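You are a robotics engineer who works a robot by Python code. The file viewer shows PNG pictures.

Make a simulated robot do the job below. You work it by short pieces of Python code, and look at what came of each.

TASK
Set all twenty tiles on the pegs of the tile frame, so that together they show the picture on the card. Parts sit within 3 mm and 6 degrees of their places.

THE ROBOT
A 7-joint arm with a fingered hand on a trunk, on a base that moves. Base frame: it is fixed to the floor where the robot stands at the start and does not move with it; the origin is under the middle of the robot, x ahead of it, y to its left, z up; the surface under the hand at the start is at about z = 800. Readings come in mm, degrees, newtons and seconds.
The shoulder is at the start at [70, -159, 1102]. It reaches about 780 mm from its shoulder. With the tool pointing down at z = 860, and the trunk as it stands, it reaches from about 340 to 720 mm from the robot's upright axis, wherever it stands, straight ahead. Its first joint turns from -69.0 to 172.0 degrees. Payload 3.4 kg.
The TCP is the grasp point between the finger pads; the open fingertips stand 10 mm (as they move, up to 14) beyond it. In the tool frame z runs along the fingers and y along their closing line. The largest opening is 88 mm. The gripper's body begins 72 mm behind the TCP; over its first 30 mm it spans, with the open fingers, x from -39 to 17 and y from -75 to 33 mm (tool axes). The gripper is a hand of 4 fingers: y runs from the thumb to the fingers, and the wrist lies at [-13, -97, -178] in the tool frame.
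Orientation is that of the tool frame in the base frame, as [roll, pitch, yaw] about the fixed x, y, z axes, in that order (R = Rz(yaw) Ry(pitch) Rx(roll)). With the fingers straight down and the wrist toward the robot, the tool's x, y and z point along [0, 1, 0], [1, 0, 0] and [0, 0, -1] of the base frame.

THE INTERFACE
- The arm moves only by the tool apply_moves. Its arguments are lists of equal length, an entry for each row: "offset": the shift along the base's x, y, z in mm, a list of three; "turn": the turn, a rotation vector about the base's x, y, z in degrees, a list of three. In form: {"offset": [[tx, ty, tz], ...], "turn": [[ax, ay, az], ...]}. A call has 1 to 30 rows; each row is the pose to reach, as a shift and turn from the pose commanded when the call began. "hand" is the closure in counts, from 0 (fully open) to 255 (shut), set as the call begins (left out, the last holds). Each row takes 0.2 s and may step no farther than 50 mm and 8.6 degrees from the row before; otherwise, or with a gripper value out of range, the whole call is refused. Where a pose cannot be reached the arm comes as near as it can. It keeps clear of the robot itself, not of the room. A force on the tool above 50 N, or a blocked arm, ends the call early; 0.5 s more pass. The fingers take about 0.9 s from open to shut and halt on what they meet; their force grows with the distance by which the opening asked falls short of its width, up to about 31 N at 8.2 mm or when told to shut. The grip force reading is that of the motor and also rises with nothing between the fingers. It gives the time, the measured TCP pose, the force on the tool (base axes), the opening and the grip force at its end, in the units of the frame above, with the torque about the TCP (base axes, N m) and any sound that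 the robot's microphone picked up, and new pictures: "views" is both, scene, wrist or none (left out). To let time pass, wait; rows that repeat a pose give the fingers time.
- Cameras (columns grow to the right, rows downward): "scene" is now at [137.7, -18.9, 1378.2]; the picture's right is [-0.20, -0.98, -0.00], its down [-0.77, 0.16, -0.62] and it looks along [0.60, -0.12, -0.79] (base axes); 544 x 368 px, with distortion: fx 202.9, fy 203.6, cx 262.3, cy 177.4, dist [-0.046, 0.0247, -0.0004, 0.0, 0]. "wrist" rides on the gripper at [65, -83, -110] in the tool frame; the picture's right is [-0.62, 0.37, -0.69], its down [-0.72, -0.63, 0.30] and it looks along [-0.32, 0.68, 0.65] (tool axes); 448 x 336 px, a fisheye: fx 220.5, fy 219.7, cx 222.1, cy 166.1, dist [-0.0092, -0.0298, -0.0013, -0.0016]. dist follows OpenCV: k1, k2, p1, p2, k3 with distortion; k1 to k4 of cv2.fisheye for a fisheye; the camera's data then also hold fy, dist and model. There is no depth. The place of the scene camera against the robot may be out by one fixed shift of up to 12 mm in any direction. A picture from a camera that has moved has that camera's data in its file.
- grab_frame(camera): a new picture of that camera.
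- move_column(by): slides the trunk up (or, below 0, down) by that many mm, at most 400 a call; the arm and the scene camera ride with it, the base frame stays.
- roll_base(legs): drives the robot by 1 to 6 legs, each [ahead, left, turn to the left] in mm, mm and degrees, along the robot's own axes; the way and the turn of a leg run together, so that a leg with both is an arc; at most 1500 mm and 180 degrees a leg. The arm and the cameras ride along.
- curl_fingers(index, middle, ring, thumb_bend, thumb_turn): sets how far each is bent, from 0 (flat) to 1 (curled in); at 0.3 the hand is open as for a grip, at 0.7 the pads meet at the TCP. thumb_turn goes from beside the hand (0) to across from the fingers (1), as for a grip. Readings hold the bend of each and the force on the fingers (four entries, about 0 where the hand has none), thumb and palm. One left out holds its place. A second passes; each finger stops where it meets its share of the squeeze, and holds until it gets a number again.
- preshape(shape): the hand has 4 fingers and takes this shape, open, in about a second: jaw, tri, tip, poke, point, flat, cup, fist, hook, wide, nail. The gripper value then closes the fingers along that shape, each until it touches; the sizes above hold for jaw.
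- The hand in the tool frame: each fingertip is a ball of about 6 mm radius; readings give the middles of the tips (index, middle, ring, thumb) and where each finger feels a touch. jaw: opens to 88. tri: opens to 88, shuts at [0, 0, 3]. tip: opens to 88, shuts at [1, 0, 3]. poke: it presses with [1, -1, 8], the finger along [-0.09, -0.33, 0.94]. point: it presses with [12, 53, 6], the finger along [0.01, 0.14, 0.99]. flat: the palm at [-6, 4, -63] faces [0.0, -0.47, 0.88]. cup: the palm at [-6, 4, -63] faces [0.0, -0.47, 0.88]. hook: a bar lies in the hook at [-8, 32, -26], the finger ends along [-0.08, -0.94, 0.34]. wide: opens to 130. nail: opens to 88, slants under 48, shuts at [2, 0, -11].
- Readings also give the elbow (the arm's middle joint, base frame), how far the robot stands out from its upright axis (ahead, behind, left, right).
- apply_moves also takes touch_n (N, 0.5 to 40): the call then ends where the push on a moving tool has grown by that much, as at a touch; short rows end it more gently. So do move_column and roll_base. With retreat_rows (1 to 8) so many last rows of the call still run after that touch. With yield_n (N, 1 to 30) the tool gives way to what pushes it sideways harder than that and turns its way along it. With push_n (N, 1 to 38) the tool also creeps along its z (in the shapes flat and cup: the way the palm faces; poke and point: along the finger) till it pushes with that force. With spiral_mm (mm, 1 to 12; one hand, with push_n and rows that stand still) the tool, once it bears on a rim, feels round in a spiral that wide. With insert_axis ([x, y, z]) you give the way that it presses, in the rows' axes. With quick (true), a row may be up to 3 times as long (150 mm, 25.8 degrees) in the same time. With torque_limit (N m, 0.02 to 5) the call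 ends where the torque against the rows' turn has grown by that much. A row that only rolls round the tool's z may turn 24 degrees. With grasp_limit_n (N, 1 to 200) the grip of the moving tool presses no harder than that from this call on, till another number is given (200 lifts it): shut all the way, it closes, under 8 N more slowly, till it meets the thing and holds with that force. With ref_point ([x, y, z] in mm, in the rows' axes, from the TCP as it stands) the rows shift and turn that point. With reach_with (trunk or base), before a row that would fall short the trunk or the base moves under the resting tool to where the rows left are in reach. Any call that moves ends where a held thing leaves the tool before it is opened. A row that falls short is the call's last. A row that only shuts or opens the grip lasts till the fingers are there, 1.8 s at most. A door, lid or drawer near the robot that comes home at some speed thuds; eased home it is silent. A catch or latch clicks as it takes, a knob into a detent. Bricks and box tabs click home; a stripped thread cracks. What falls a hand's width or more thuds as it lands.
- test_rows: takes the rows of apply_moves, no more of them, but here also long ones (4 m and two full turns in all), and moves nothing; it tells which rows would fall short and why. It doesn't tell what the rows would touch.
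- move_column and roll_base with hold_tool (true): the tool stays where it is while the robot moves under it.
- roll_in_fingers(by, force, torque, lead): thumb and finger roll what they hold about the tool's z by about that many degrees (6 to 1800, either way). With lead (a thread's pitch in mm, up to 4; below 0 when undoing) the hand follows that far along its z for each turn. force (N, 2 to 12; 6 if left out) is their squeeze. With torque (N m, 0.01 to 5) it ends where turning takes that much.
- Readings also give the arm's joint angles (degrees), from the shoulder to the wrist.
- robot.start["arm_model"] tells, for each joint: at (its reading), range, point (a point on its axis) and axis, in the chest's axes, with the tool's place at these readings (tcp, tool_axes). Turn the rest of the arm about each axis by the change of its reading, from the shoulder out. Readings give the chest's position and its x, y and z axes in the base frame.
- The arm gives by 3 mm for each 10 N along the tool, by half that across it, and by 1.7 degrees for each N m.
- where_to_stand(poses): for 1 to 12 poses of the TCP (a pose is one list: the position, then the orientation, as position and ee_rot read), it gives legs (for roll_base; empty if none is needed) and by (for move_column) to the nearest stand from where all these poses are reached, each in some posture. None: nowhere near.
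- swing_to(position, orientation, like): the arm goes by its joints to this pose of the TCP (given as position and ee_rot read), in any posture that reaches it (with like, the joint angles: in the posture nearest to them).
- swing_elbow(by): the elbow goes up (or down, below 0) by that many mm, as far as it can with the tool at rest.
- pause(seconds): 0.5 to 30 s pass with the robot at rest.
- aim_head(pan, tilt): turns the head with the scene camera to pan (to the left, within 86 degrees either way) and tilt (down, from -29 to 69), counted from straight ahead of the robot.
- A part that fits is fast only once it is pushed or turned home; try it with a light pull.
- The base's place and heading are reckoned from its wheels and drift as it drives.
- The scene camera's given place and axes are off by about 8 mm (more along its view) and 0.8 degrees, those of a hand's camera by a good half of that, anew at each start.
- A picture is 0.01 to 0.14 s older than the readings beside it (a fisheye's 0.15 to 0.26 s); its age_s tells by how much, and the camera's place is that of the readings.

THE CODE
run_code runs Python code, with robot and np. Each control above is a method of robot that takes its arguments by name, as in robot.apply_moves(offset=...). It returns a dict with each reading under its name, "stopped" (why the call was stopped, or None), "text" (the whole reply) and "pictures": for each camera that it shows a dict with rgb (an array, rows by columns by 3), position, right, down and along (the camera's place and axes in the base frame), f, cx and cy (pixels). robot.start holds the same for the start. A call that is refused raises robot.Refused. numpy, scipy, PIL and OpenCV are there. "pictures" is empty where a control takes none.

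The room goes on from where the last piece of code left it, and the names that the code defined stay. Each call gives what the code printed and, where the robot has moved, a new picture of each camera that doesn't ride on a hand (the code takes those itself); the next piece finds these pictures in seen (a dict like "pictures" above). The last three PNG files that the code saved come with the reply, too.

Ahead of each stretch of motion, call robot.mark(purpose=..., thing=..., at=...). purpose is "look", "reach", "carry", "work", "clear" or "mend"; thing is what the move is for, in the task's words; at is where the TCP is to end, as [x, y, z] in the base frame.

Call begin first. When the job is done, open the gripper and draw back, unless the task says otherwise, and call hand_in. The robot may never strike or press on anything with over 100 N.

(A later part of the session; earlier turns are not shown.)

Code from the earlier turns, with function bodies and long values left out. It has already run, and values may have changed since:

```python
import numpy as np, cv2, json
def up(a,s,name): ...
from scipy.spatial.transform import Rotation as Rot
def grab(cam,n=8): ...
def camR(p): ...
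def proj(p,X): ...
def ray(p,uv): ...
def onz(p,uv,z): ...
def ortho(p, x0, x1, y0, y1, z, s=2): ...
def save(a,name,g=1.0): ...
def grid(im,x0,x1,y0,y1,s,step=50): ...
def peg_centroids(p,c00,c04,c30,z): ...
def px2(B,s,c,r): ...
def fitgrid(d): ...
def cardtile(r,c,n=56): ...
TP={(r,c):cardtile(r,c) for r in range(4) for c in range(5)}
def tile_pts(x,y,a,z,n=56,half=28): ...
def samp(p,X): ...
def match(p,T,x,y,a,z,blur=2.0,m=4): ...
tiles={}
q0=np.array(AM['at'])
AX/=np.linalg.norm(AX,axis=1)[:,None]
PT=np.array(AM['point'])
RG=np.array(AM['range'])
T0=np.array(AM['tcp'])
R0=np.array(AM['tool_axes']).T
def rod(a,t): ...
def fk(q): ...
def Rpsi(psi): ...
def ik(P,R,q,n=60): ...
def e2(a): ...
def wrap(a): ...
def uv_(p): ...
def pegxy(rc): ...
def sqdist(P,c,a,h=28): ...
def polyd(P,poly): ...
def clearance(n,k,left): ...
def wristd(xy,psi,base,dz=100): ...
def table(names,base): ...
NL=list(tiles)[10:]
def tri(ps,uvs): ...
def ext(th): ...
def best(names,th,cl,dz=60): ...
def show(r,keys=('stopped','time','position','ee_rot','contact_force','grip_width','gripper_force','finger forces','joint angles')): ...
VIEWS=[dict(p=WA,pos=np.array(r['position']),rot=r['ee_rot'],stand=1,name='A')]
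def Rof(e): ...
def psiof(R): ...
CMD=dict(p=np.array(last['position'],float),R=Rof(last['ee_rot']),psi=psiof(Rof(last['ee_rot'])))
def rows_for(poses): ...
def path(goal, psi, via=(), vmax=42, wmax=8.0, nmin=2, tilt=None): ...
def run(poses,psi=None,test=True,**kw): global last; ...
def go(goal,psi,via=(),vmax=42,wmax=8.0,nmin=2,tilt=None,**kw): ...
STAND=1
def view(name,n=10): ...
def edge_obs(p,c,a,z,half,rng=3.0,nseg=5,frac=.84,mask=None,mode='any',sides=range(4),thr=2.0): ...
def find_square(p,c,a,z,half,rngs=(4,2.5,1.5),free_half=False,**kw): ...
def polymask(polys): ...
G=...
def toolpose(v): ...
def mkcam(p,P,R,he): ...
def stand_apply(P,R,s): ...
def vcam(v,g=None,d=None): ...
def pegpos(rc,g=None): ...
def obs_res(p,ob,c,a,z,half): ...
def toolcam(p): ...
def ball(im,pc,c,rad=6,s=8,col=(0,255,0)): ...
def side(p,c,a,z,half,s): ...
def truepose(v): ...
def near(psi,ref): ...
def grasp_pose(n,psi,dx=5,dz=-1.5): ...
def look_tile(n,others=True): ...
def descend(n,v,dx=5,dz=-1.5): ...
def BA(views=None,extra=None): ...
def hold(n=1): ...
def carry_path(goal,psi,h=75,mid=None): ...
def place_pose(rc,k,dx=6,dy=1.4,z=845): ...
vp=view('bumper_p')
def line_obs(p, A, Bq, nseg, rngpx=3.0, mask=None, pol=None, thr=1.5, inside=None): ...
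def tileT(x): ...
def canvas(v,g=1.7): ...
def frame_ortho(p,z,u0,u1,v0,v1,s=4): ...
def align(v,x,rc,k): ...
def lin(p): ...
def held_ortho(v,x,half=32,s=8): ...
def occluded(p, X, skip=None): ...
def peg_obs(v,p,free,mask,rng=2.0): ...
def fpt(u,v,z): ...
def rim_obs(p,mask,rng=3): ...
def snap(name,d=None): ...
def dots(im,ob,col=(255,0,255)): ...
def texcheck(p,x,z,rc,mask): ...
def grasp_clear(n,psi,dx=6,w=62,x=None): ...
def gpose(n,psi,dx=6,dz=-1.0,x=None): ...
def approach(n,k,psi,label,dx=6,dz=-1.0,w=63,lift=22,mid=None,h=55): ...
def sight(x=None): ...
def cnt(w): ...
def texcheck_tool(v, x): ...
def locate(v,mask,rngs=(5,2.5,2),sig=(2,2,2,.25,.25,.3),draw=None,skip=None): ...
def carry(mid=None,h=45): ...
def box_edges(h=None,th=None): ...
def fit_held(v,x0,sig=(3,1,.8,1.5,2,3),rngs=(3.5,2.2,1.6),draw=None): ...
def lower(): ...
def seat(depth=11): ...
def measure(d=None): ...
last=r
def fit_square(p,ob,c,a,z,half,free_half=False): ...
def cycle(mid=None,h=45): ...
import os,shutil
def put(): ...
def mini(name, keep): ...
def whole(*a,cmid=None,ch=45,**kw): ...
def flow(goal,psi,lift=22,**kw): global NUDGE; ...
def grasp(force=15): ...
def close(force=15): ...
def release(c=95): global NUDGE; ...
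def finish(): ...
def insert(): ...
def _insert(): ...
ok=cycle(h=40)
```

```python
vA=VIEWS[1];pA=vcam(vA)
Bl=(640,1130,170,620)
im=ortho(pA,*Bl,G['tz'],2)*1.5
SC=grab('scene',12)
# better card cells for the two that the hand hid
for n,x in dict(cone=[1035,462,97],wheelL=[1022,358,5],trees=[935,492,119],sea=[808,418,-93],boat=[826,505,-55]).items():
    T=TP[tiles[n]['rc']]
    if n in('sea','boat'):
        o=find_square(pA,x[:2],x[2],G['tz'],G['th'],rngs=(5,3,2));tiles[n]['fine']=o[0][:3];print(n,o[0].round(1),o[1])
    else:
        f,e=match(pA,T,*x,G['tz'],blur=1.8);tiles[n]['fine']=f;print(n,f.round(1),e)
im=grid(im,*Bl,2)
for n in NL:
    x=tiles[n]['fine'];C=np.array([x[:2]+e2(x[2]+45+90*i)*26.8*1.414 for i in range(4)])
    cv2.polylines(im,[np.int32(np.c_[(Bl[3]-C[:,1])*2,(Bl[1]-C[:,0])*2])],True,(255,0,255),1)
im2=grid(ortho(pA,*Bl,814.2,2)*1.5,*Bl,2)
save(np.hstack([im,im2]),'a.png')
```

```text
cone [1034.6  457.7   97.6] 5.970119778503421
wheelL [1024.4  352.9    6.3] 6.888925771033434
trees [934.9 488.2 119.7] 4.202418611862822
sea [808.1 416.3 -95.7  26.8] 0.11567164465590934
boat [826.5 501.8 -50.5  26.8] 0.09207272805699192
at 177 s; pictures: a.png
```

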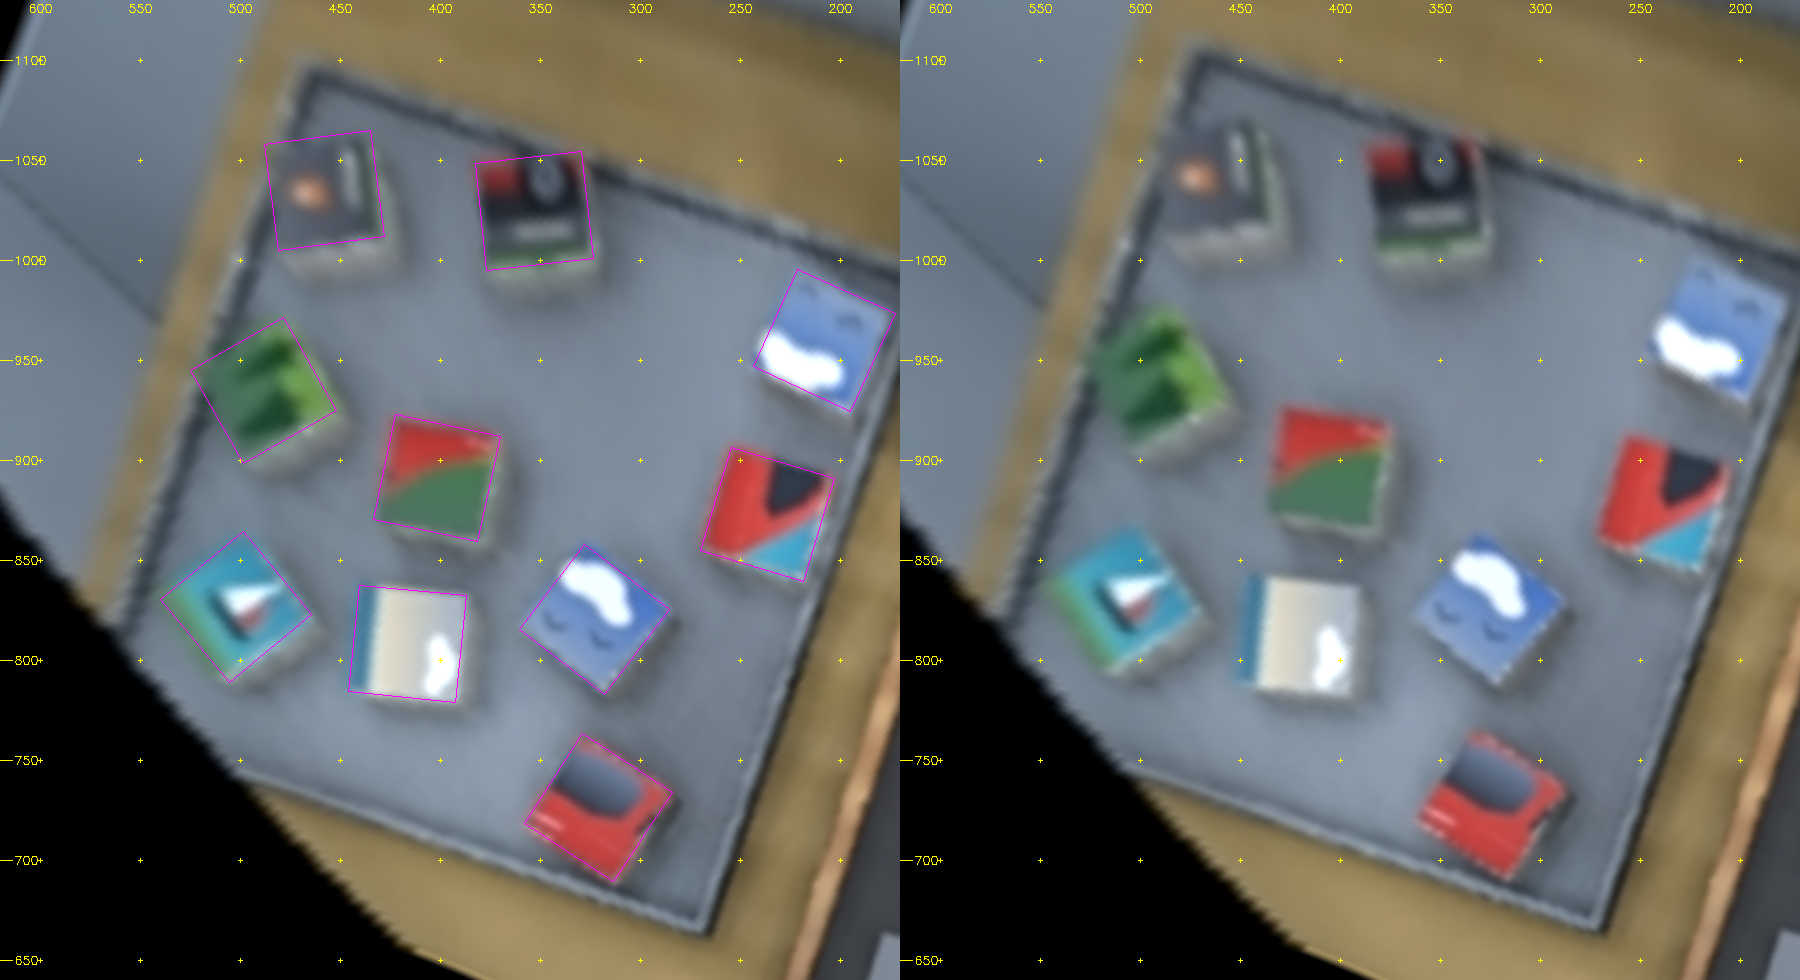

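```python
trayL=np.array([[1106,473],[1001,165],[672,275],[777,583.]])
F=G['frame'][3];U=e2(F);V=e2(F+90)
def ext(th):
    t=np.radians(th);return 10+max(107*(abs(np.cos(t))+abs(np.sin(t)))+120,210*abs(np.cos(t))+175*abs(np.sin(t)),175*abs(np.cos(t))+210*abs(np.sin(t)))
def wd(xy,psi,b): return wristd(xy+6*e2(psi+90),psi,b,35)
def tab(b):
    for n in NL:
        t=tiles[n]['fine'];s=f"{n:11s}{tiles[n]['rc']} {uv_(t).round(0)}"
        for k in(-1,0,1,2):
            c=grasp_clear(n,t[2]+90*k,6,61)
            s+=f" |k{k:2d} {wrap(t[2]+90*k-F):4.0f} {wd(t[:2],t[2]+90*k,b):3.0f}/{wd(pegpos(tiles[n]['rc']),F+90*k,b):3.0f} c{c[0][0]:2.0f}{c[0][1][:4]:4s} r{c[1].min():3.0f}"
        print(s)
print('table edge',[uv_(onz(vcam(vv),[px],802)[0]).round(0) for vv,px in[(vp,(0,212)),(vp,(255,28)),(vp,(100,108))]])
print('robot now',uv_(np.array(last['robot x, y, heading'])),'frame',uv_(G['frame']))
for th in(45,60,75,90):
    u0=372-30-ext(th);out=[]
    for v0 in range(200,800,10):
        b=np.r_[U*u0+V*v0,F+th]
        d=[min((round(max(wd(tiles[n]['fine'][:2],tiles[n]['fine'][2]+90*k,b),wd(pegpos(tiles[n]['rc']),F+90*k,b))),k) for k in(-1,0,1,2)) for n in NL]
        out.append((max(d)[0],v0,round(u0),d))
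    print(th,min(out))
tab(np.r_[U*105+V*470,F+90])
```

```text
table edge [array([380., 195.]), array([373., 820.]), array([377., 311.])]
robot now [ 72.86931287 184.56831592] frame [595.83261758 225.98679663]
45 (606, 490, 60, [(606, -1), (588, 0), (606, 2), (523, -1), (458, 2), (510, 1), (396, 0), (497, 0), (475, 0), (326, 0)])
60 (594, 450, 63, [(592, -1), (574, 0), (594, 2), (510, -1), (444, 2), (504, 1), (383, 0), (484, 0), (463, 0), (319, 0)])
75 (579, 400, 81, [(579, -1), (559, 0), (576, 2), (497, -1), (431, 2), (488, 1), (369, 0), (474, 0), (455, 0), (303, 0)])
90 (568, 360, 105, [(568, -1), (547, 0), (566, 2), (486, -1), (420, 2), (483, 1), (357, 0), (463, 0), (446, 0), (297, 0)])
cone       (3, 4) [841. 757.] |k-1   26 524/416 c26tree r  5 |k 0  116 646/482 c34whee r -9 |k 1 -154 714/599 c20tree r 20 |k 2  -64 606/548 c33whee r -4
wheelL     (3, 2) [864. 654.] |k-1  -66 586/310 c33cone r  7 |k 0   24 523/354 c59cone r -8 |k 1  114 654/478 c33cone r 22 |k 2 -156 705/447 c61cone r -3
cloudX     (0, 2) [848. 496.] |k-1   84 604/476 c49rear r-14 |k 0  174 685/470 c21rear r 11 |k 1  -96 587/608 c38rear r-16 |k 2   -6 490/612 c23rear r  1
trees      (2, 0) [737. 754.] |k-1   48 440/300 c25cone r -1 |k 0  138 577/279 c34hood r -3 |k 1 -132 608/416 c27boat r 11 |k 2  -42 480/431 c24hood r  5
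hood       (2, 1) [722. 659.] |k-1   96 483/325 c14tree r 92 |k 0 -174 573/329 c13sea  r117 |k 1  -84 488/464 c20tree r 93 |k 2    6 378/461 c15sea  r115
rear       (2, 3) [756. 496.] |k-1 -179 592/406 c21clou r  9 |k 0  -89 483/444 c46clou r-16 |k 1    1 402/572 c20clou r  5 |k 2   91 528/543 c38clou r-16
cloudY     (0, 0) [679. 562.] |k-1 -109 454/432 c25wind r 48 |k 0  -19 326/389 c17rear r 58 |k 1   71 404/526 c22sea  r 54 |k 2  161 513/558 c16wind r 69
sea        (1, 4) [639. 647.] |k-1 -168 490/501 c14hood r 38 |k 0  -78 399/536 c 7boat r 69 |k 1   12 295/666 c13hood r 40 |k 2  102 410/639 c 8boat r 58
boat       (2, 4) [630. 734.] |k-1 -122 498/456 c20sea  r 28 |k 0  -32 367/505 c16sea  r 31 |k 1   58 343/630 c29tree r 19 |k 2  148 481/591 c24sea  r 22
windshield (2, 2) [591. 531.] |k-1 -105 354/361 c37clou r  5 |k 0  -15 233/385 c15clou r -3 |k 1   75 333/516 c26clou r 16 |k 2  165 426/499 c30clou r -8
at 177 s; pictures: none, as the robot has not moved
```

```python
def uvz(P): return np.array([np.dot(P[:2],U),np.dot(P[:2],V),P[2]])
def card_dist(P):
    q=uvz(P);a=np.array([795,803.]);b=np.array([925,1080.]);d=b-a;t=np.clip((q[[0,2]]-a)@d/(d@d),0,1)
    dv=max(0,q[1]-428,-3-q[1]);e=q[[0,2]]-(a+t*d)
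    if e@[d[1],-d[0]]>0 and q[2]<1080: return dv
    return np.hypot(np.linalg.norm(e),dv)
HAND=[([0,0,0],10),([-9,45,0],22),([0,-38,0],14),([-10,40,-50],32),([-10,-20,-85],45),([65,-83,-110],30),([-13,-60,-135],42),([-13,-97,-178],52)]
def hand_card(P,R): return min(card_dist(P+R@np.array(c,float))-r for c,r in HAND)
def sim(b,seq,q,zc=1033):
    Z=Rot.from_euler('z',b[2],degrees=True).as_matrix();C=np.r_[b[:2],zc];prev=None
    for name,xy,psi in seq:
        P=np.r_[xy+6*e2(psi+90),823];worst=0;mg=99;ez=2000
        if prev is None: prev=(P,psi)
        for f in np.linspace(0,1,14):
            Pf=prev[0]+(P-prev[0])*f+[0,0,60*np.sin(np.pi*f)];pf=prev[1]+(psi-prev[1])*f
            q,e=ik(Z.T@(Pf-C),Z.T@Rpsi(pf),q,n=16);worst=max(worst,e);mg=min(mg,np.min(np.r_[q-RG[:,0],RG[:,1]-q]));ez=min(ez,fk(q)[3][3][2]+zc)
        prev=(P,psi);print(f'{name:12s} psi{psi-F:5.0f} err{worst:5.1f} margin{mg:4.0f} elbowz{ez:5.0f} card{hand_card(P,Rpsi(psi)):5.0f}',q.round(0))
    return q
def seq(L):
    out=[]
    for n,k,pk,pl in L:
        t=tiles[n]['fine'];out+=[(n,t[:2],near(t[2]+90*k,F+pk)),('  peg',pegpos(tiles[n]['rc']),F+pl)]
    return out
b0=np.array([126.6,152.8,0]);q=np.array(last['joint angles']);P=CMD['p']+[0,0,60]
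b1=np.r_[U*110+V*260,F+90]
for f in np.linspace(0,1,10):
    b=b0+(b1-b0)*f;Z=Rot.from_euler('z',b[2],degrees=True).as_matrix();q,e=ik(Z.T@(P-np.r_[b[:2],1033]),Z.T@Rpsi(CMD['psi']),q,n=16)
print(q.round(0),e)
q=sim(b1,[('start',P[:2],CMD['psi'])]+seq([('windshield',1,75,90),('rear',1,0,90),('hood',-1,96,-90),('sea',0,-78,0),('boat',0,-32,0),('cloudY',0,-19,0),('cloudX',2,-6,180),('trees',-1,48,-90)]),q)
q=sim(np.r_[U*110+V*430,F+90],[('start',pegpos((2,0)),F-90)]+seq([('wheelL',0,24,0),('cone',-1,26,-90)]),q)
```

```text
[ 153.  147.  116.  134. -145. -115.    7.] 131.8752867518938
start        psi    1 err194.7 margin   0 elbowz  818 card   99 [ 170.  147.  113.  138. -162. -115.  -11.]
windshield   psi   75 err177.8 margin   0 elbowz  818 card  200 [ 96. 135.  81. 123. -99. -52.   5.]
  peg        psi   90 err240.7 margin   0 elbowz  857 card  207 [ 147.  147.  123.  124.  -84. -115.  -54.]
rear         psi    1 err240.7 margin   0 elbowz  845 card   39 [  87.  117.   86.   97. -126.  -71.   76.]
  peg        psi   90 err273.6 margin   0 elbowz  847 card  207 [ 141.  147.  131.  114.  -79. -115.  -61.]
hood         psi   96 err273.9 margin   0 elbowz  872 card  138 [108.  94.  67.  59. -61. -59. -50.]
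  peg        psi  -90 err  0.0 margin   3 elbowz 1009 card  172 [ 43. 144.  95. 130. -85. -84. 166.]
sea          psi  -78 err 43.1 margin   0 elbowz 1114 card  208 [-63. 147. 147.  55. -14. -83. 130.]
  peg        psi    0 err324.8 margin   0 elbowz 1077 card  100 [  2. 129.  37. 113. -75.  54.  61.]
boat         psi  -32 err385.7 margin   0 elbowz 1120 card  286 [ -63.  147.  128.  114. -113.   35.  172.]
  peg        psi    0 err386.8 margin   0 elbowz 1122 card  167 [ 13. 143.  30. 125. -79.  48.  46.]
cloudY       psi  -19 err346.4 margin   0 elbowz 1133 card  117 [ -60.  147.  118.  119. -113.   25.  172.]
  peg        psi    0 err295.7 margin   0 elbowz 1133 card   34 [  36.  145.   90.  120. -120.  -33.  101.]
cloudX       psi   -6 err  0.0 margin   2 elbowz 1059 card   23 [  60.  104.  102.   65. -111.  -60.   70.]
  peg        psi  180 err  0.0 margin   3 elbowz 1039 card   32 [  67.  125.   74.   54.  -50. -108. -169.]
trees        psi   48 err  0.0 margin   4 elbowz 1017 card  262 [  77.   76.  102.   53. -106.  -52.   23.]
  peg        psi  -90 err  0.0 margin   2 elbowz 1021 card  173 [ 25. 136. 111. 125. -73. -80. 170.]
start        psi  -90 err 84.4 margin   0 elbowz 1199 card  173 [-40. 147.  88. 130.  14. -17.  75.]
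wheelL       psi   24 err105.8 margin   0 elbowz 1099 card  153 [ 32. 111. 106.  61. -64. -31.  19.]
  peg        psi    0 err340.2 margin   0 elbowz 1097 card  235 [  14.  120.    6.  126.  107.  -81. -136.]
cone         psi   26 err 76.6 margin   0 elbowz 1120 card  252 [-51. 129. 128.  56.  38. -25. -25.]
  peg        psi  -90 err101.0 margin   0 elbowz 1122 card  234 [ 23. 138.  18. 108.  36.  -4.   9.]
at 177 s; pictures: none, as the robot has not moved
```

```python
SH=PT[1];WR=PT[5];WT=R0.T@(WR-T0)
def rodv(a,t):
    K=np.array([[0,-a[2],a[1]],[a[2],0,-a[0]],[-a[1],a[0],0]]);t=np.asarray(t)[...,None,None];return np.eye(3)+np.sin(t)*K+(1-np.cos(t))*(K@K)
def three(Rm,a,b,c):
    # Rm = rot(a,t1) rot(b,t2) rot(c,t3), both branches
    A=a@np.cross(b,c);Bc=a@c-(a@b)*(b@c);C=np.einsum('i,...ij,j->...',a,Rm,c)-(a@b)*(b@c)
    ph=np.arctan2(A,Bc);d=np.arccos(np.clip(C/np.hypot(A,Bc),-1,1));out=[]
    def ang(ax,u,v):
        u=u-(u@ax)[...,None]*ax;v=v-(v@ax)[...,None]*ax;return np.arctan2(np.cross(u,v)@ax,(u*v).sum(-1))
    for t2 in(ph+d,ph-d):
        Rb=rodv(b,t2);t1=ang(a,Rb@c,Rm@c);t3=-ang(c,np.einsum('...ji,j->...i',Rb,a),np.einsum('...ji,j->...i',Rm,a));out.append(np.stack([t1,t2,t3],-1))
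    return np.degrees(np.array(out))
q4s=np.linspace(2,144,600);W4=np.array([PT[3]+rod(AX[3],np.radians(a-q0[3]))@(WR-PT[3]) for a in q4s])-SH;D4=np.linalg.norm(W4,axis=1);i0=np.argmax(D4)
print('max wrist distance',D4.max(),q4s[i0],D4[-1])
SW=np.radians(np.arange(0,360,5));MID=RG.mean(1)
def aik(P,R,b,zc=1033):
    Z=Rot.from_euler('z',b[2],degrees=True).as_matrix();Pc=Z.T@(P-np.r_[b[:2],zc]);Rc=Z.T@R;w=Pc+Rc@WT-SH;D=np.linalg.norm(w)
    if D>D4.max() or D<D4[-1]: return -99,D,None
    i=i0+np.argmin(np.abs(D4[i0:]-D));Ra=Rot.align_vectors([w],[W4[i]])[0].as_matrix();Rs=rodv(w/D,SW)@Ra
    qs=three(Rs,*AX[:3])+q0[:3];Rw=np.swapaxes(Rs@rod(AX[3],np.radians(q4s[i]-q0[3])),1,2)@Rc@R0.T;qw=three(Rw,*AX[4:])+q0[4:]
    qs=MID[:3]+wrap(qs-MID[:3]);qw=MID[4:]+wrap(qw-MID[4:])
    ms=np.minimum(qs-RG[:3,0],RG[:3,1]-qs).min(-1);mw=np.minimum(qw-RG[4:,0],RG[4:,1]-qw).min(-1)
    ez=(Rs@(PT[3]-SH))[:,2]+zc;m=np.minimum(ms.max(0),mw.max(0));m=np.where(ez>920,m,-99);j=np.argmax(m)
    return m[j],D,np.r_[qs[ms[:,j].argmax(),j],q4s[i],qw[mw[:,j].argmax(),j],ez[j]]
print(aik(CMD['p'],Rpsi(CMD['psi']),b0),last['joint angles'])
PLAN=[('windshield',1),('windshield',-1),('rear',1),('hood',-1),('hood',1),('sea',0),('boat',0),('cloudY',0),('cloudX',2),('trees',-1),('wheelL',0),('cone',-1)]
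def marg(xy,psi,b):
    m,D,q=aik(np.r_[xy+6*e2(psi+90),823],Rpsi(psi),b);return int(min(m,99)) if D<563 else -int(D)
print('stand      ',*[f'{n[:6]+str(k):>9s}' for n,k in PLAN])
for th,u0 in((20,75),(35,68),(50,66),(65,78),(75,90),(90,112)):
    for v0 in range(150,700,75):
        b=np.r_[U*u0+V*v0,F+th]
        print(f'{th:3d} {u0:3d} {v0:3d}',*[f"{marg(tiles[n]['fine'][:2],tiles[n]['fine'][2]+90*k,b):4d}/{marg(pegpos(tiles[n]['rc']),F+90*k,b):4d}" for n,k in PLAN])
```

```text
max wrist distance 574.955124654334 11.482470784641068 231.41359617638628
(np.float64(52.29091357311404), np.float64(382.51821156984147), array([ 117.70908643,   40.36858566,   50.56586775,  107.96661102,
         63.56243983,   60.59707961,  -86.5976172 , 1122.88580273])) [126.1, 33.7, 39.0, 108.2, -112.5, -52.2, 98.1]
stand         windsh1  windsh-1     rear1    hood-1     hood1      sea0     boat0   cloudY0   cloudX2   trees-1   wheelL0    cone-1
 20  75 150   15/  67 -730/  27 -655/  63 -766/  18 -890/  68 -828/  50 -832/  44 -685/  34 -732/-635 -812/-565 -825/  42 -885/  32
 20  75 225   36/  62 -670/  34 -605/  56 -715/  27 -830/  67 -764/  51 -765/  46 -625/  47 -685/-615 -753/  18 -774/  39 -829/  27
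 20  75 300   52/  55 -613/  35   28/  31 -669/  34 -772/  62 -702/  43 -699/  40 -569/  57 -645/-603 -697/  28 -727/ -99 -775/  20
 20  75 375   65/  33    9/  31   47/  43 -628/  35 -718/  55 -644/  44 -635/  31   33/  57 -610/-601 -645/  34 -685/ -99 -726/  23
 20  75 450   69/  42   21/  26   58/  36 -595/  30 -667/  35 -589/  41 -574/  38   43/  57 -584/-608 -598/  34 -649/ -99 -681/  29
 20  75 525   67/  35   29/  28   58/  28 -569/  27 -622/  41   20/  50   25/  47   51/  48 -566/-624   33/  29 -620/  31 -642/  35
 20  75 600   62/  28   35/  33   57/  20   50/  29 -582/  34   29/  54   35/  47   48/  51   60/-648   50/  27 -599/  39 -609/  45
 20  75 675   32/-564   35/  40   58/-616   48/  35   29/  28   37/-577   44/  48   48/  41   66/-679   63/  30 -587/  44 -585/  55
 35  68 150   43/  64 -689/  34 -616/  52 -726/  29 -849/  67 -787/  43 -791/  40 -644/  52 -693/-605 -771/  20 -785/  36 -845/  22
 35  68 225   60/  51 -629/  32 -566/  41 -676/  34 -789/  63 -723/  39 -724/  28 -585/  53 -648/-588 -713/  29 -735/ -99 -788/  20
 35  68 300   70/  41 -573/  26   54/  36 -631/  32 -732/  50 -662/  34 -658/  30   37/  52 -609/-580 -657/  35 -689/ -99 -736/  23
 35  68 375   68/  36   21/  27   60/  33 -593/  26 -678/  40 -603/  42 -594/  40   47/  49 -577/-582 -606/  31 -649/ -99 -687/  29
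 35  68 450   66/  33   27/  29   57/  30   52/  26 -628/  36   22/  51   29/  46   46/  31   62/-593   42/  25 -615/  32 -644/  37
 35  68 525   53/  30   34/  35   54/  32   57/  30 -584/  33   33/  48   38/  43   43/  45   65/-614   61/  26 -589/  43 -607/  47
 35  68 600   42/  31   30/  42   48/-572   55/  35   32/  29   39/  48   43/  43   39/  41   66/-643   71/  30 -572/  41 -577/  60
 35  68 675   37/-577   31/  52   52/-632   50/  42   41/  30   35/-594   38/  45   38/  50   67/-678   71/  35 -564/  38   65/  63
 50  66 150   68/  40 -646/  29 -576/  34 -686/  33 -806/  53 -743/  29 -747/  24 -601/  51 -655/-578 -729/  28 -745/ -99 -803/  22
 50  66 225   69/  34 -587/  26   59/  34 -638/  28 -747/  39 -680/  36 -680/  33   41/  46 -612/-566 -671/  34 -697/ -99 -748/  24
 50  66 300   65/  34   21/  27   55/  32 -596/  26 -691/  35 -619/  46 -614/  45   49/  31 -576/-564 -617/  27 -653/ -99 -696/  31
 50  66 375   38/  32   25/  30   52/  28   57/  27 -638/  34   23/  47   32/  43   44/  44   63/-571 -568/  27 -615/ -99 -650/  40
 50  66 450   41/  28   31/  36   49/  22   59/  31 -590/  32   33/  45   41/  41   38/  38   59/-588   70/  27 -585/  41 -609/  53
 50  66 525   34/  24   32/  45   48/  26   55/  36   34/  26   38/  42   41/  37   29/  44   55/-614   68/  31 -563/  38 -574/  62
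 50  66 600   38/  24   32/  57   44/-595   49/  46   43/  25   34/  46   34/  41   37/  54   55/-647   69/  38   70/  34   71/  64
 50  66 675   34/-601   35/  63   51/-658   39/  58   43/  23   32/-621   26/-592   34/  52   62/-687   42/  47   70/  32   70/  65
 65  78 150   65/  36 -599/  29   58/  35 -642/  30 -759/  32 -695/  40 -699/ -99   45/  36 -613/  11 -682/  32 -701/ -99 -757/  25
 65  78 225   50/  34   20/  29   51/  29 -596/  29 -701/  35 -632/  50 -632/  44   47/  40 -573/  11 -625/  30 -655/ -99 -703/  33
 65  78 300   45/  30   27/  32   44/  26   60/  29 -645/  33 -572/  45 -566/  39   38/  34   58/  11 -573/  28 -613/ -99 -653/  45
 65  78 375   31/  24   31/  39   47/  23   59/  33 -595/  30   36/  40   44/  35   32/  39   54/   9   70/  28 -579/ -99 -609/  60
 65  78 450   36/  24   34/  50   41/  25   54/  40   33/  24   38/  36   39/  34   31/  48   54/-585   64/  33   69/  33 -571/  60
 65  78 525   35/  23   33/  62   47/  16   49/  51   46/  25   35/  42   30/  37   33/  52   58/-616   58/  41   64/  28   68/  61
 65  78 600   32/-565   37/  64   56/-623   40/  63   45/  23   33/-586   27/  33   38/  50   63/-655   45/  52   60/  32   63/  63
 65  78 675   26/-629   44/  64   56/-688   34/  64   46/-571   35/-652   28/-626   46/  46   63/-699   45/  63   60/  34   55/  44
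 75  90 150   51/  35 -569/  30   50/  31 -615/  30 -729/  36 -664/  50 -667/ -99   50/  39 -588/  13 -652/  32 -674/ -99 -728/ -99
 75  90 225   44/  30   27/  33   42/  25 -571/  30 -671/  35 -602/  46 -601/  41   40/  36   58/  13 -597/  30 -629/ -99 -675/  44
 75  90 300   32/  26   32/  39   45/  23   59/  34 -617/  28   30/  39   43/  34   34/  40   54/  14   71/  30 -590/ -99 -627/  60
 75  90 375   36/  24   36/  50   42/  24   49/  40 -568/  23   40/  35   40/  34   33/  48   55/  11   64/  33   68/ -99 -584/  59
 75  90 450   36/  24   36/  63   48/  21   43/  51   41/  24   38/  40   33/  36   34/  52   60/-587   45/  40   60/  28   67/  58
 75  90 525   31/  20   38/  63   57/-579   36/  63   47/  25   35/  36   30/  33   38/  48   62/-622   44/  52   63/  32   58/  59
 75  90 600   28/-585   44/  63   56/-644   32/  64   47/  19   37/-608   29/-580   46/  43   59/-664   47/  63   60/  31   57/  46
 75  90 675   24/-650   53/  61   50/-710   27/  65   50/-591   41/-675   30/-651   58/  42   59/-711   46/  64   56/  28   59/  23
 90 112 150   35/  28   22/  36   47/  21 -582/  34 -689/  32 -623/  45 -624/  39   44/  40   66/  15 -613/  34 -640/ -99 -690/ -99
 90 112 225   36/  22   35/  43   46/  24   58/  37 -633/  28   22/  34   44/  30   39/  45   62/  15   69/  34 -598/ -99 -639/  63
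 90 112 300   41/  23   40/  56   49/  24   45/  45 -581/  21   41/  37   44/  33   38/  55   63/  16   59/  37   71/ -99 -594/  58
 90 112 375   36/  22   40/  63   55/  19   40/  57   37/  25   42/  37   37/  33   39/  53   65/-566   49/  46   67/  28   66/  56
 90 112 450   31/  19   43/  64   58/  10   34/  63   49/  23   41/  31   34/  28   43/  45   61/-598   50/  59   62/  29   63/  53
 90 112 525   24/  10   50/  65   54/-612   29/  64   54/  18   42/-575   33/  11   52/  38   56/-638   51/  64   59/  27   60/  38
 90 112 600   24/-618   60/  51   46/-678   27/  64   58/   8   46/-643   35/-618   58/  42   51/-683   46/  65   54/  21   58/  20
 90 112 675   24/-684   61/  34   42/-746   28/  50   63/-624   54/-712   41/-689   53/  38   53/-733   41/  64   48/   6   54/-599
at 177 s; pictures: none, as the robot has not moved
```

```python
RG0=RG.copy()
RG=RG0.copy();RG[0,0]=45
_MID=MID.copy()
def marg(xy,psi,b):
    m,D,q=aik(np.r_[xy+6*e2(psi+90),823],Rpsi(psi),b);return int(min(m,99)) if D<565 else -int(D)
print('stand      ',*[f'{n[:6]+str(k):>9s}' for n,k in PLAN])
for th,u0 in((25,72),(35,68),(50,66),(65,78),(75,90)):
    for v0 in range(250,650,50):
        b=np.r_[U*u0+V*v0,F+th]
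        print(f'{th:3d} {u0:3d} {v0:3d}',*[f"{marg(tiles[n]['fine'][:2],tiles[n]['fine'][2]+90*k,b):4d}/{marg(pegpos(tiles[n]['rc']),F+90*k,b):4d}" for n,k in PLAN])
b=np.r_[U*78+V*500,F+65]
for n,k in PLAN:
    o=aik(np.r_[pegpos(tiles[n]['rc']),823],Rpsi(F+90*k),b);print(n,k,round(o[0]),round(o[1]),None if o[2] is None else o[2].round(0))
RG=RG0.copy()
```

```text
stand         windsh1  windsh-1     rear1    hood-1     hood1      sea0     boat0   cloudY0   cloudX2   trees-1   wheelL0    cone-1
 25  72 250   48/  51 -637/  35 -577/  52 -686/  32 -797/  61 -730/  48 -730/  40 -593/  55 -659/-601 -721/  25 -745/ -99 -797/  19
 25  72 300   56/  42 -600/  33   38/  46 -657/  37 -759/  52 -689/  44 -686/  32   22/  56 -633/-595 -684/  31 -715/ -99 -762/  20
 25  72 350   60/  48    9/  29   49/  42 -629/  34 -722/  45 -650/  39 -643/  31   34/  55 -610/-593 -649/  36 -686/ -99 -729/  23
 25  72 400   62/  45   19/  25   56/  37 -605/  30 -687/  51 -612/  38 -602/  36   41/  54 -590/-596 -616/  35 -661/ -99 -698/  26
 25  72 450   59/  40   24/  27   61/  34 -584/  26 -654/  44 -576/  43   14/  42   47/  54 -573/-602 -586/  32 -638/ -99 -669/  31
 25  72 500   61/  35   28/  30   58/  29 -566/  26 -624/  40   20/  50   26/  47   49/  48   51/-613   36/  27 -618/  31 -642/  36
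 25  72 550   50/  30   32/  32   54/  25   52/  27 -596/  36   28/  52   33/  48   48/  47   57/-627   48/  27 -602/  37 -619/  42
 25  72 600   29/  25   36/  36   54/  18   53/  31 -571/  32   33/  51   38/  46   47/  51   61/-645   55/  28 -590/  44 -598/  49
 35  68 250   61/  46 -610/  30   44/  39 -661/  36 -770/  56 -702/  35 -702/  26 -565/  53 -634/-584 -694/  31 -719/ -99 -770/  21
 35  68 300   60/  40 -573/  26   53/  36 -631/  32 -732/  48 -662/  34 -658/  30   37/  52 -609/-580 -657/  35 -689/ -99 -736/  23
 35  68 350   60/  36   17/  25   59/  34 -605/  27 -695/  43 -622/  39 -615/  37   44/  51 -587/-580 -623/  34 -662/ -99 -703/  27
 35  68 400   61/  35   23/  26   58/  33 -582/  26 -661/  37 -585/  45 -574/  44   48/  50 -568/-585 -590/  28 -637/ -99 -672/  31
 35  68 450   52/  33   27/  29   57/  30   51/  26 -628/  36   22/  51   29/  46   46/  31   58/-593   42/  25 -615/  32 -644/  37
 35  68 500   28/  30   31/  32   57/  27   56/  28 -598/  33   29/  49   35/  44   45/  43   62/-606   52/  26 -597/  40 -618/  44
 35  68 550   47/  29   34/  36   51/  21   57/  30 -571/  32   35/  48   41/  42   42/  43   61/-623   60/  28 -582/  41 -596/  52
 35  68 600   42/  24   30/  42   48/-572   55/  35   32/  29   39/  48   43/  43   39/  41   61/-643   60/  30 -572/  41 -577/  60
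 50  66 250   61/  36 -568/  27   59/  35 -623/  27 -728/  34 -659/  39 -658/  37   44/  45 -599/   5 -652/  33 -681/ -99 -730/  26
 50  66 300   62/  34   21/  27   55/  32 -596/  26 -691/  35 -619/  46 -614/  45   49/  31 -576/   6 -617/  27 -653/ -99 -696/  31
 50  66 350   52/  32   23/  29   54/  30 -571/  27 -655/  34 -580/  49 -572/  45   45/  44   62/-568 -583/  27 -627/ -99 -665/  37
 50  66 400   47/  29   28/  31   52/  26   59/  28 -622/  34   28/  47   35/  42   42/  40   62/-576   54/  26 -604/ -99 -635/  44
 50  66 450   41/  28   31/  36   46/  22   59/  31 -590/  32   33/  45   41/  41   38/  38   59/-588   61/  27 -585/  41 -609/  53
 50  66 500   33/  24   31/  42   49/  18   56/  34   29/  27   36/  44   43/  38   30/  41   58/-604   61/  29 -569/  38 -585/  60
 50  66 550   37/  18   31/  49   42/  18   53/  39   37/  25   36/  41   40/  35   30/  47   54/-624   59/  33   62/  36 -565/  58
 50  66 600   38/  22   32/  57   44/-595   49/  46   43/  20   34/  38   34/  31   34/  54   55/-647   58/  38   61/  34   61/  56
 65  78 250   53/  31   25/  29   49/  29 -583/  27 -682/  35 -612/  48 -610/  43   45/  38   62/  11 -607/  29 -640/ -99 -686/  36
 65  78 300   45/  30   27/  32   44/  26   60/  29 -645/  33 -572/  45 -566/  39   38/  34   58/  11 -573/  28 -613/ -99 -653/  45
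 65  78 350   35/  26   30/  36   43/  21   60/  31 -611/  31   32/  43   42/  38   33/  37   55/  11   61/  29 -590/ -99 -623/  55
 65  78 400   33/  23   32/  42   44/  16   57/  35 -579/  28   38/  40   45/  33   31/  42   52/-568   61/  31 -569/  35 -595/  57
 65  78 450   36/  18   34/  50   41/   9   54/  40   33/  24   38/  36   39/  28   31/  48   54/-585   58/  33   60/  33 -571/  56
 65  78 500   37/  12   34/  59   45/  13   49/  47   42/  19   35/  31   32/  24   32/  54   56/-605   48/  38   61/  29   61/  55
 65  78 550   35/  10   35/  58   49/-580   45/  56   46/  13   34/  35   28/  25   34/  51   60/-628   41/  45   60/  23   59/  50
 65  78 600   32/-565   37/  57   56/-623   40/  59   45/   8   33/-586   27/  33   38/  50   61/-655   45/  52   60/  17   60/  43
 75  90 250   39/  29   30/  34   42/  24   60/  31 -653/  32 -582/  44 -579/  38   37/  36   56/  13 -579/  30 -615/ -99 -658/  49
 75  90 300   32/  26   32/  39   43/  19   59/  34 -617/  28   30/  39   43/  34   34/  40   54/  14   62/  30 -590/ -99 -627/  58
 75  90 350   35/  21   34/  46   42/  13   53/  37 -584/  26   39/  36   44/  28   33/  45   55/  13   61/  32 -568/ -99 -597/  56
 75  90 400   39/  14   35/  54   45/   2   51/  43   31/  22   41/  31   37/  21   33/  52   56/-568   54/  36   61/  30 -571/  55
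 75  90 450   36/   6   36/  59   48/   6   43/  51   41/  18   38/   0   33/   3   34/  52   60/-587   45/  40   60/  24   60/  50
 75  90 500   35/   3   37/  57   54/  14   39/  60   48/   9   36/  32   30/  25   36/  50   60/-610   45/  48   62/  18   60/  46
 75  90 550   30/  12   39/  54   58/-600   35/  57   48/   1   36/  28   28/  30   40/  46   62/-635   44/  57   62/  -2   56/  -3
 75  90 600   28/-585   44/  55   56/-644   32/  55   47/   8   37/-608   29/-580   46/  43   59/-664   47/  58   60/  16   57/  46
windshield 1 12 491 [ 158.   70. -124.   74. -113.  102.   10. 1107.]
windshield -1 59 347 [ 109.   36.  -86.  117.   79.  -33.    6. 1099.]
rear 1 14 543 [  60.  133.   48.   50.    0.  -91. -139. 1103.]
hood -1 47 318 [ 120.   24.  -81.  124.   57.  -22.   28. 1152.]
hood 1 20 442 [ 146.   58. -107.   91. -114.   95.    9. 1141.]
sea 0 31 506 [  97.   86.  -90.   68.  124.  -84.  -93. 1032.]
boat 0 24 472 [ 121.   86. -113.   81.  123.  -91. -105. 1039.]
cloudY 0 54 381 [ 116.   35.  -83.  108.  -63.   59.   86. 1124.]
cloudX 2 -99 603 None
trees -1 38 303 [ 129.   15.  -72.  128.   20.  -20.   71. 1193.]
wheelL 0 29 320 [ 141.   59. -117.  124.  111.  -84. -131. 1136.]
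cone -1 56 387 [ 102.   64.  -91.  107.  101.  -44.  -22. 1054.]
at 177 s; pictures: none, as the robot has not moved
```

```python
robot.mark(purpose='clear',thing='tile with the lighthouse',at=(CMD['p']+[0,0,85]).tolist())
a=CMD['p'].copy();r=run([(a+[0,0,z],CMD['R']) for z in(8,24,52,76,85)]);show(r)
def base_to(u0,v0,th,label,at):
    global last,STAND
    x,y,hd=last['robot x, y, heading'];tg=U*u0+V*v0;turn=F+th-hd;d=tg-[x,y];legs=[]
    if abs(turn)>2: legs.append([0,0,float(turn)]);hd2=hd+turn
    else: hd2=hd
    legs.append([float(d@e2(hd2)),float(d@e2(hd2+90)),0]);print('legs',np.round(legs,1))
    robot.mark(purpose='reach',thing=label,at=[float(i) for i in at])
    r=robot.roll_base(legs=legs);last=r;show(r,('stopped','time','position','ee_rot','robot x, y, heading','stands out','chest position','joint angles'))
    R=Rof(r['ee_rot']);ps=near(psiof(R),CMD['psi']+hd2-hd);CMD.update(p=np.array(r['position'],float),R=Rpsi(ps),psi=ps)
    print('base uv',uv_(np.array(r['robot x, y, heading'])).round(1));STAND+=1;G['stand'][STAND]=G['stand'][STAND-1].copy();return r
r=base_to(82,340,70,'tiles in the left tray',np.r_[tiles['windshield']['fine'][:2],855])
robot.mark(purpose='look',thing='tile frame and left tray',at=CMD['p'].tolist())
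r=robot.aim_head(pan=-62,tilt=50);last=r
v=snap('standB');up(np.clip(v['p']['rgb']*1.2,0,255).astype(np.uint8),3,'w.png')
```

```text
{'stopped': None, 'time': 178.7, 'position': [669.8, 24.4, 914.2], 'ee_rot': [179.8, -0.1, 73.6], 'contact_force': [-0.1, -0.3, -0.3], 'grip_width': 55.3, 'gripper_force': 0.0, 'finger forces': [0.1, 0.0, 0.0, 0.1, 0.0, 0.0], 'joint angles': [136.2, 35.7, 42.7, 107.7, -98.8, -57.5, 86.0]}
legs [[  0.    0.   52. ]
 [149.1  44.5   0. ]]
{'stopped': None, 'time': 182.7, 'position': [632.1, 634.5, 913.4], 'ee_rot': [-179.9, 0.2, 123.9], 'robot x, y, heading': [186.7, 298.2, 50.4], 'stands out': [602.0, 257.0, 264.0, 382.0], 'chest position': [186.5, 298.2, 1035.0], 'joint angles': [136.1, 35.5, 42.8, 107.2, -98.3, -57.7, 85.4]}
base uv [ 84.8 341.4]
at 184 s; pictures: scene, w.png
```

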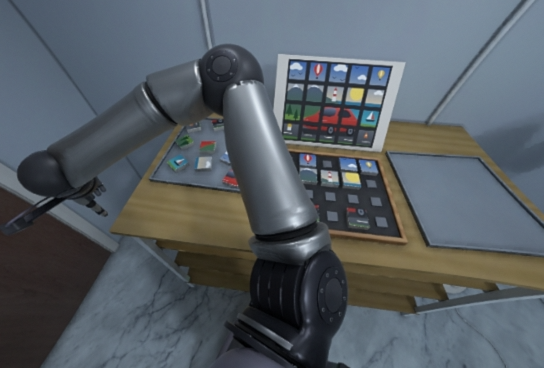

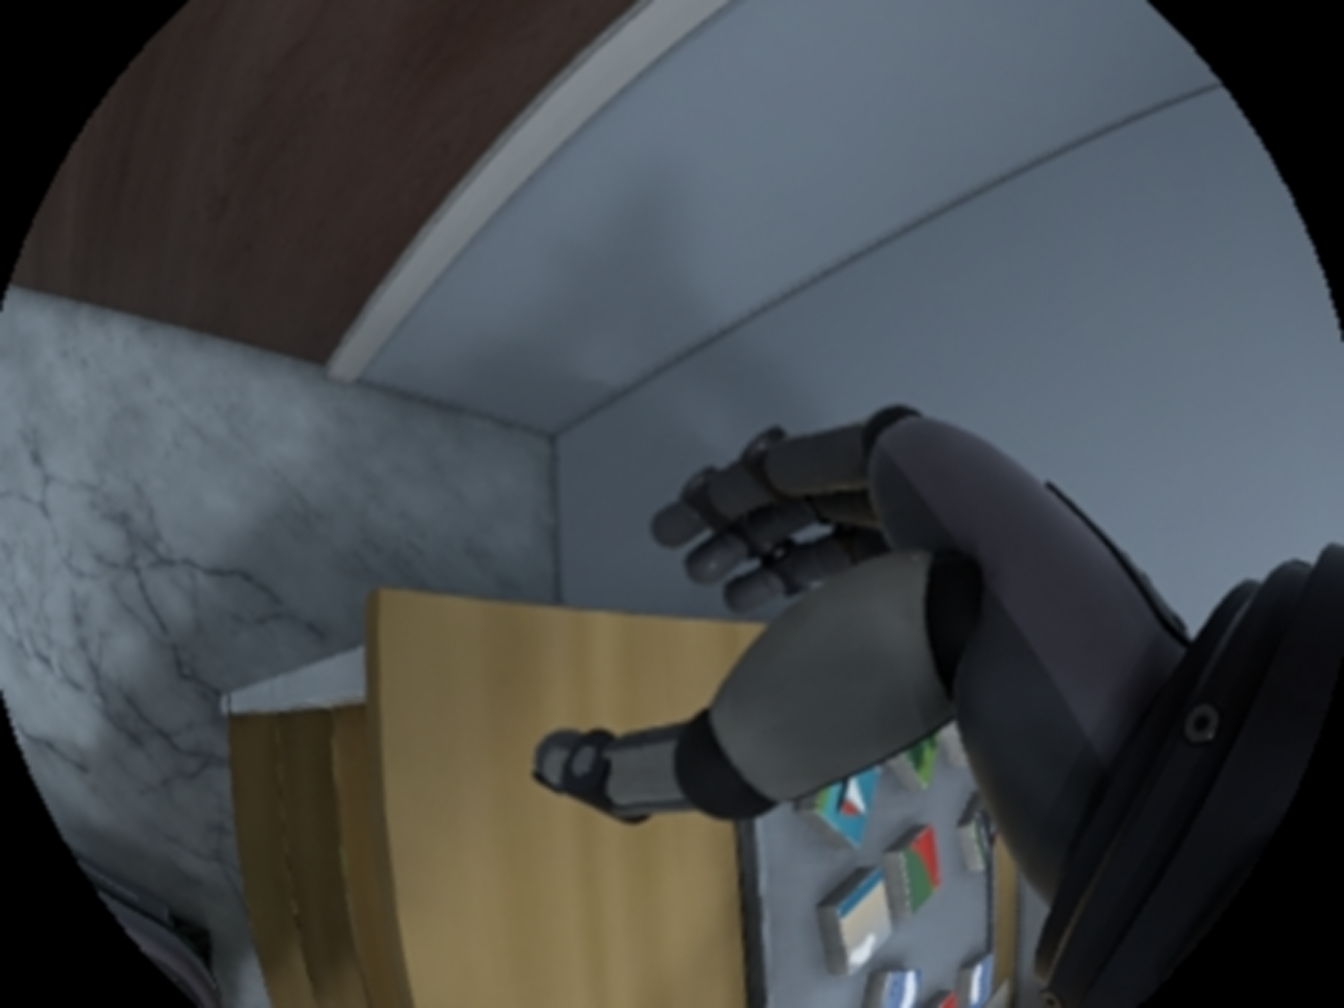

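```python
p=vcam(v);ds=[]
for n in('sea','hood'):
    x=tiles[n]['fine'];f,e=match(p,TP[tiles[n]['rc']],*x,G['tz'],blur=1.2);o=find_square(p,f[:2] if n=='hood' else x[:2],x[2],G['tz'],G['th'],rngs=(6,3,2));print(n,x.round(1),f.round(1),round(e,1),o[0].round(1),o[1].round(2));ds.append(o[0][:2]-x[:2])
Bl=(700,960,280,560);im=grid(ortho(p,*Bl,G['tz'],3)*1.5,*Bl,3)
for n in NL:
    x=tiles[n]['fine'];C=np.array([x[:2]+e2(x[2]+45+90*i)*26.8*1.414 for i in range(4)])
    cv2.polylines(im,[np.int32(np.c_[(Bl[3]-C[:,1])*3,(Bl[1]-C[:,0])*3])],True,(255,0,255),1)
save(im,'a.png')
```

```text
sea [808.1 416.3 -95.7] [803.  403.5 -92.2] 20.6 [813.5 416.9 -95.8  26.8] 0.22
hood [890.8 401.7 168.1] [894.3 386.5 170.3] 4.8 [897.  387.1 169.6  26.8] 0.13
at 184 s; pictures: a.png
```

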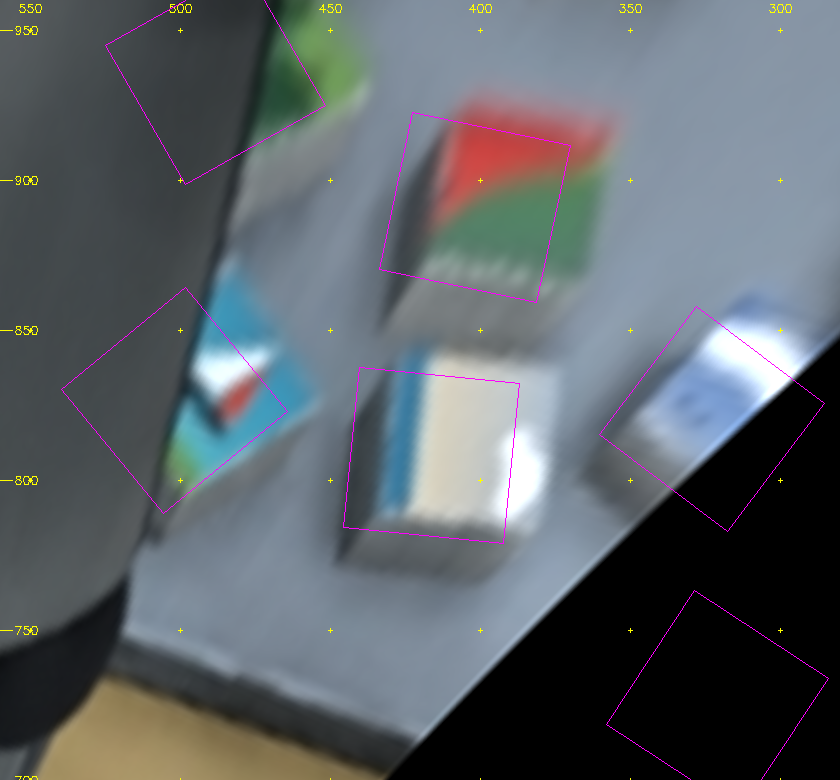

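```python
def remap(d,dth,c):
    global trayL,U,V,F
    Z=np.array([e2(dth),e2(dth+90)]).T;T=lambda p:Z@(np.array(p[:2])-c)+c+d
    G['frame']=np.r_[T(G['frame']),G['frame'][2],G['frame'][3]+dth]
    for n in NL: t=tiles[n]['fine'];tiles[n]['fine']=np.r_[T(t),t[2]+dth]
    trayL=np.array([T(p) for p in trayL]);F=G['frame'][3];U=e2(F);V=e2(F+90)
remap(np.array([2.5,0.]),-1.2,np.array([186.7,298.2]))
print(G['frame'],tiles['hood']['fine'],tiles['sea']['fine'])
ok=approach('windshield',1,F+75,'tile with the windscreen',lift=0,h=10);print(ok)
```

```text
[633.33472011  20.34921586 816.49183059 -19.29832999] [895.34197018 386.93923129 166.89009466] [812.97272735 403.2642232  -96.89753718]
clearance ((26.5, 'cloudY'), array([29.1, 42.7, 56.2, 15.3]))
{'stopped': None, 'time': 187.4, 'position': [723.3, 314.5, 855.9], 'contact_force': [-0.1, 0.2, -0.4], 'elbow': [490.5, 44.0, 905.7], 'joint angles': [145.4, 126.5, 57.6, 122.4, -105.6, -81.6, -4.3]}
windshield was [729.  309.5 -34.4] now [729.7 311.  -34.5] rms 0.36 [1 6 6 2] card match [(((2, 2), 0), 0.978), (((2, 1), 0), 0.871)]
True
at 187 s; pictures: scene, w.png
```

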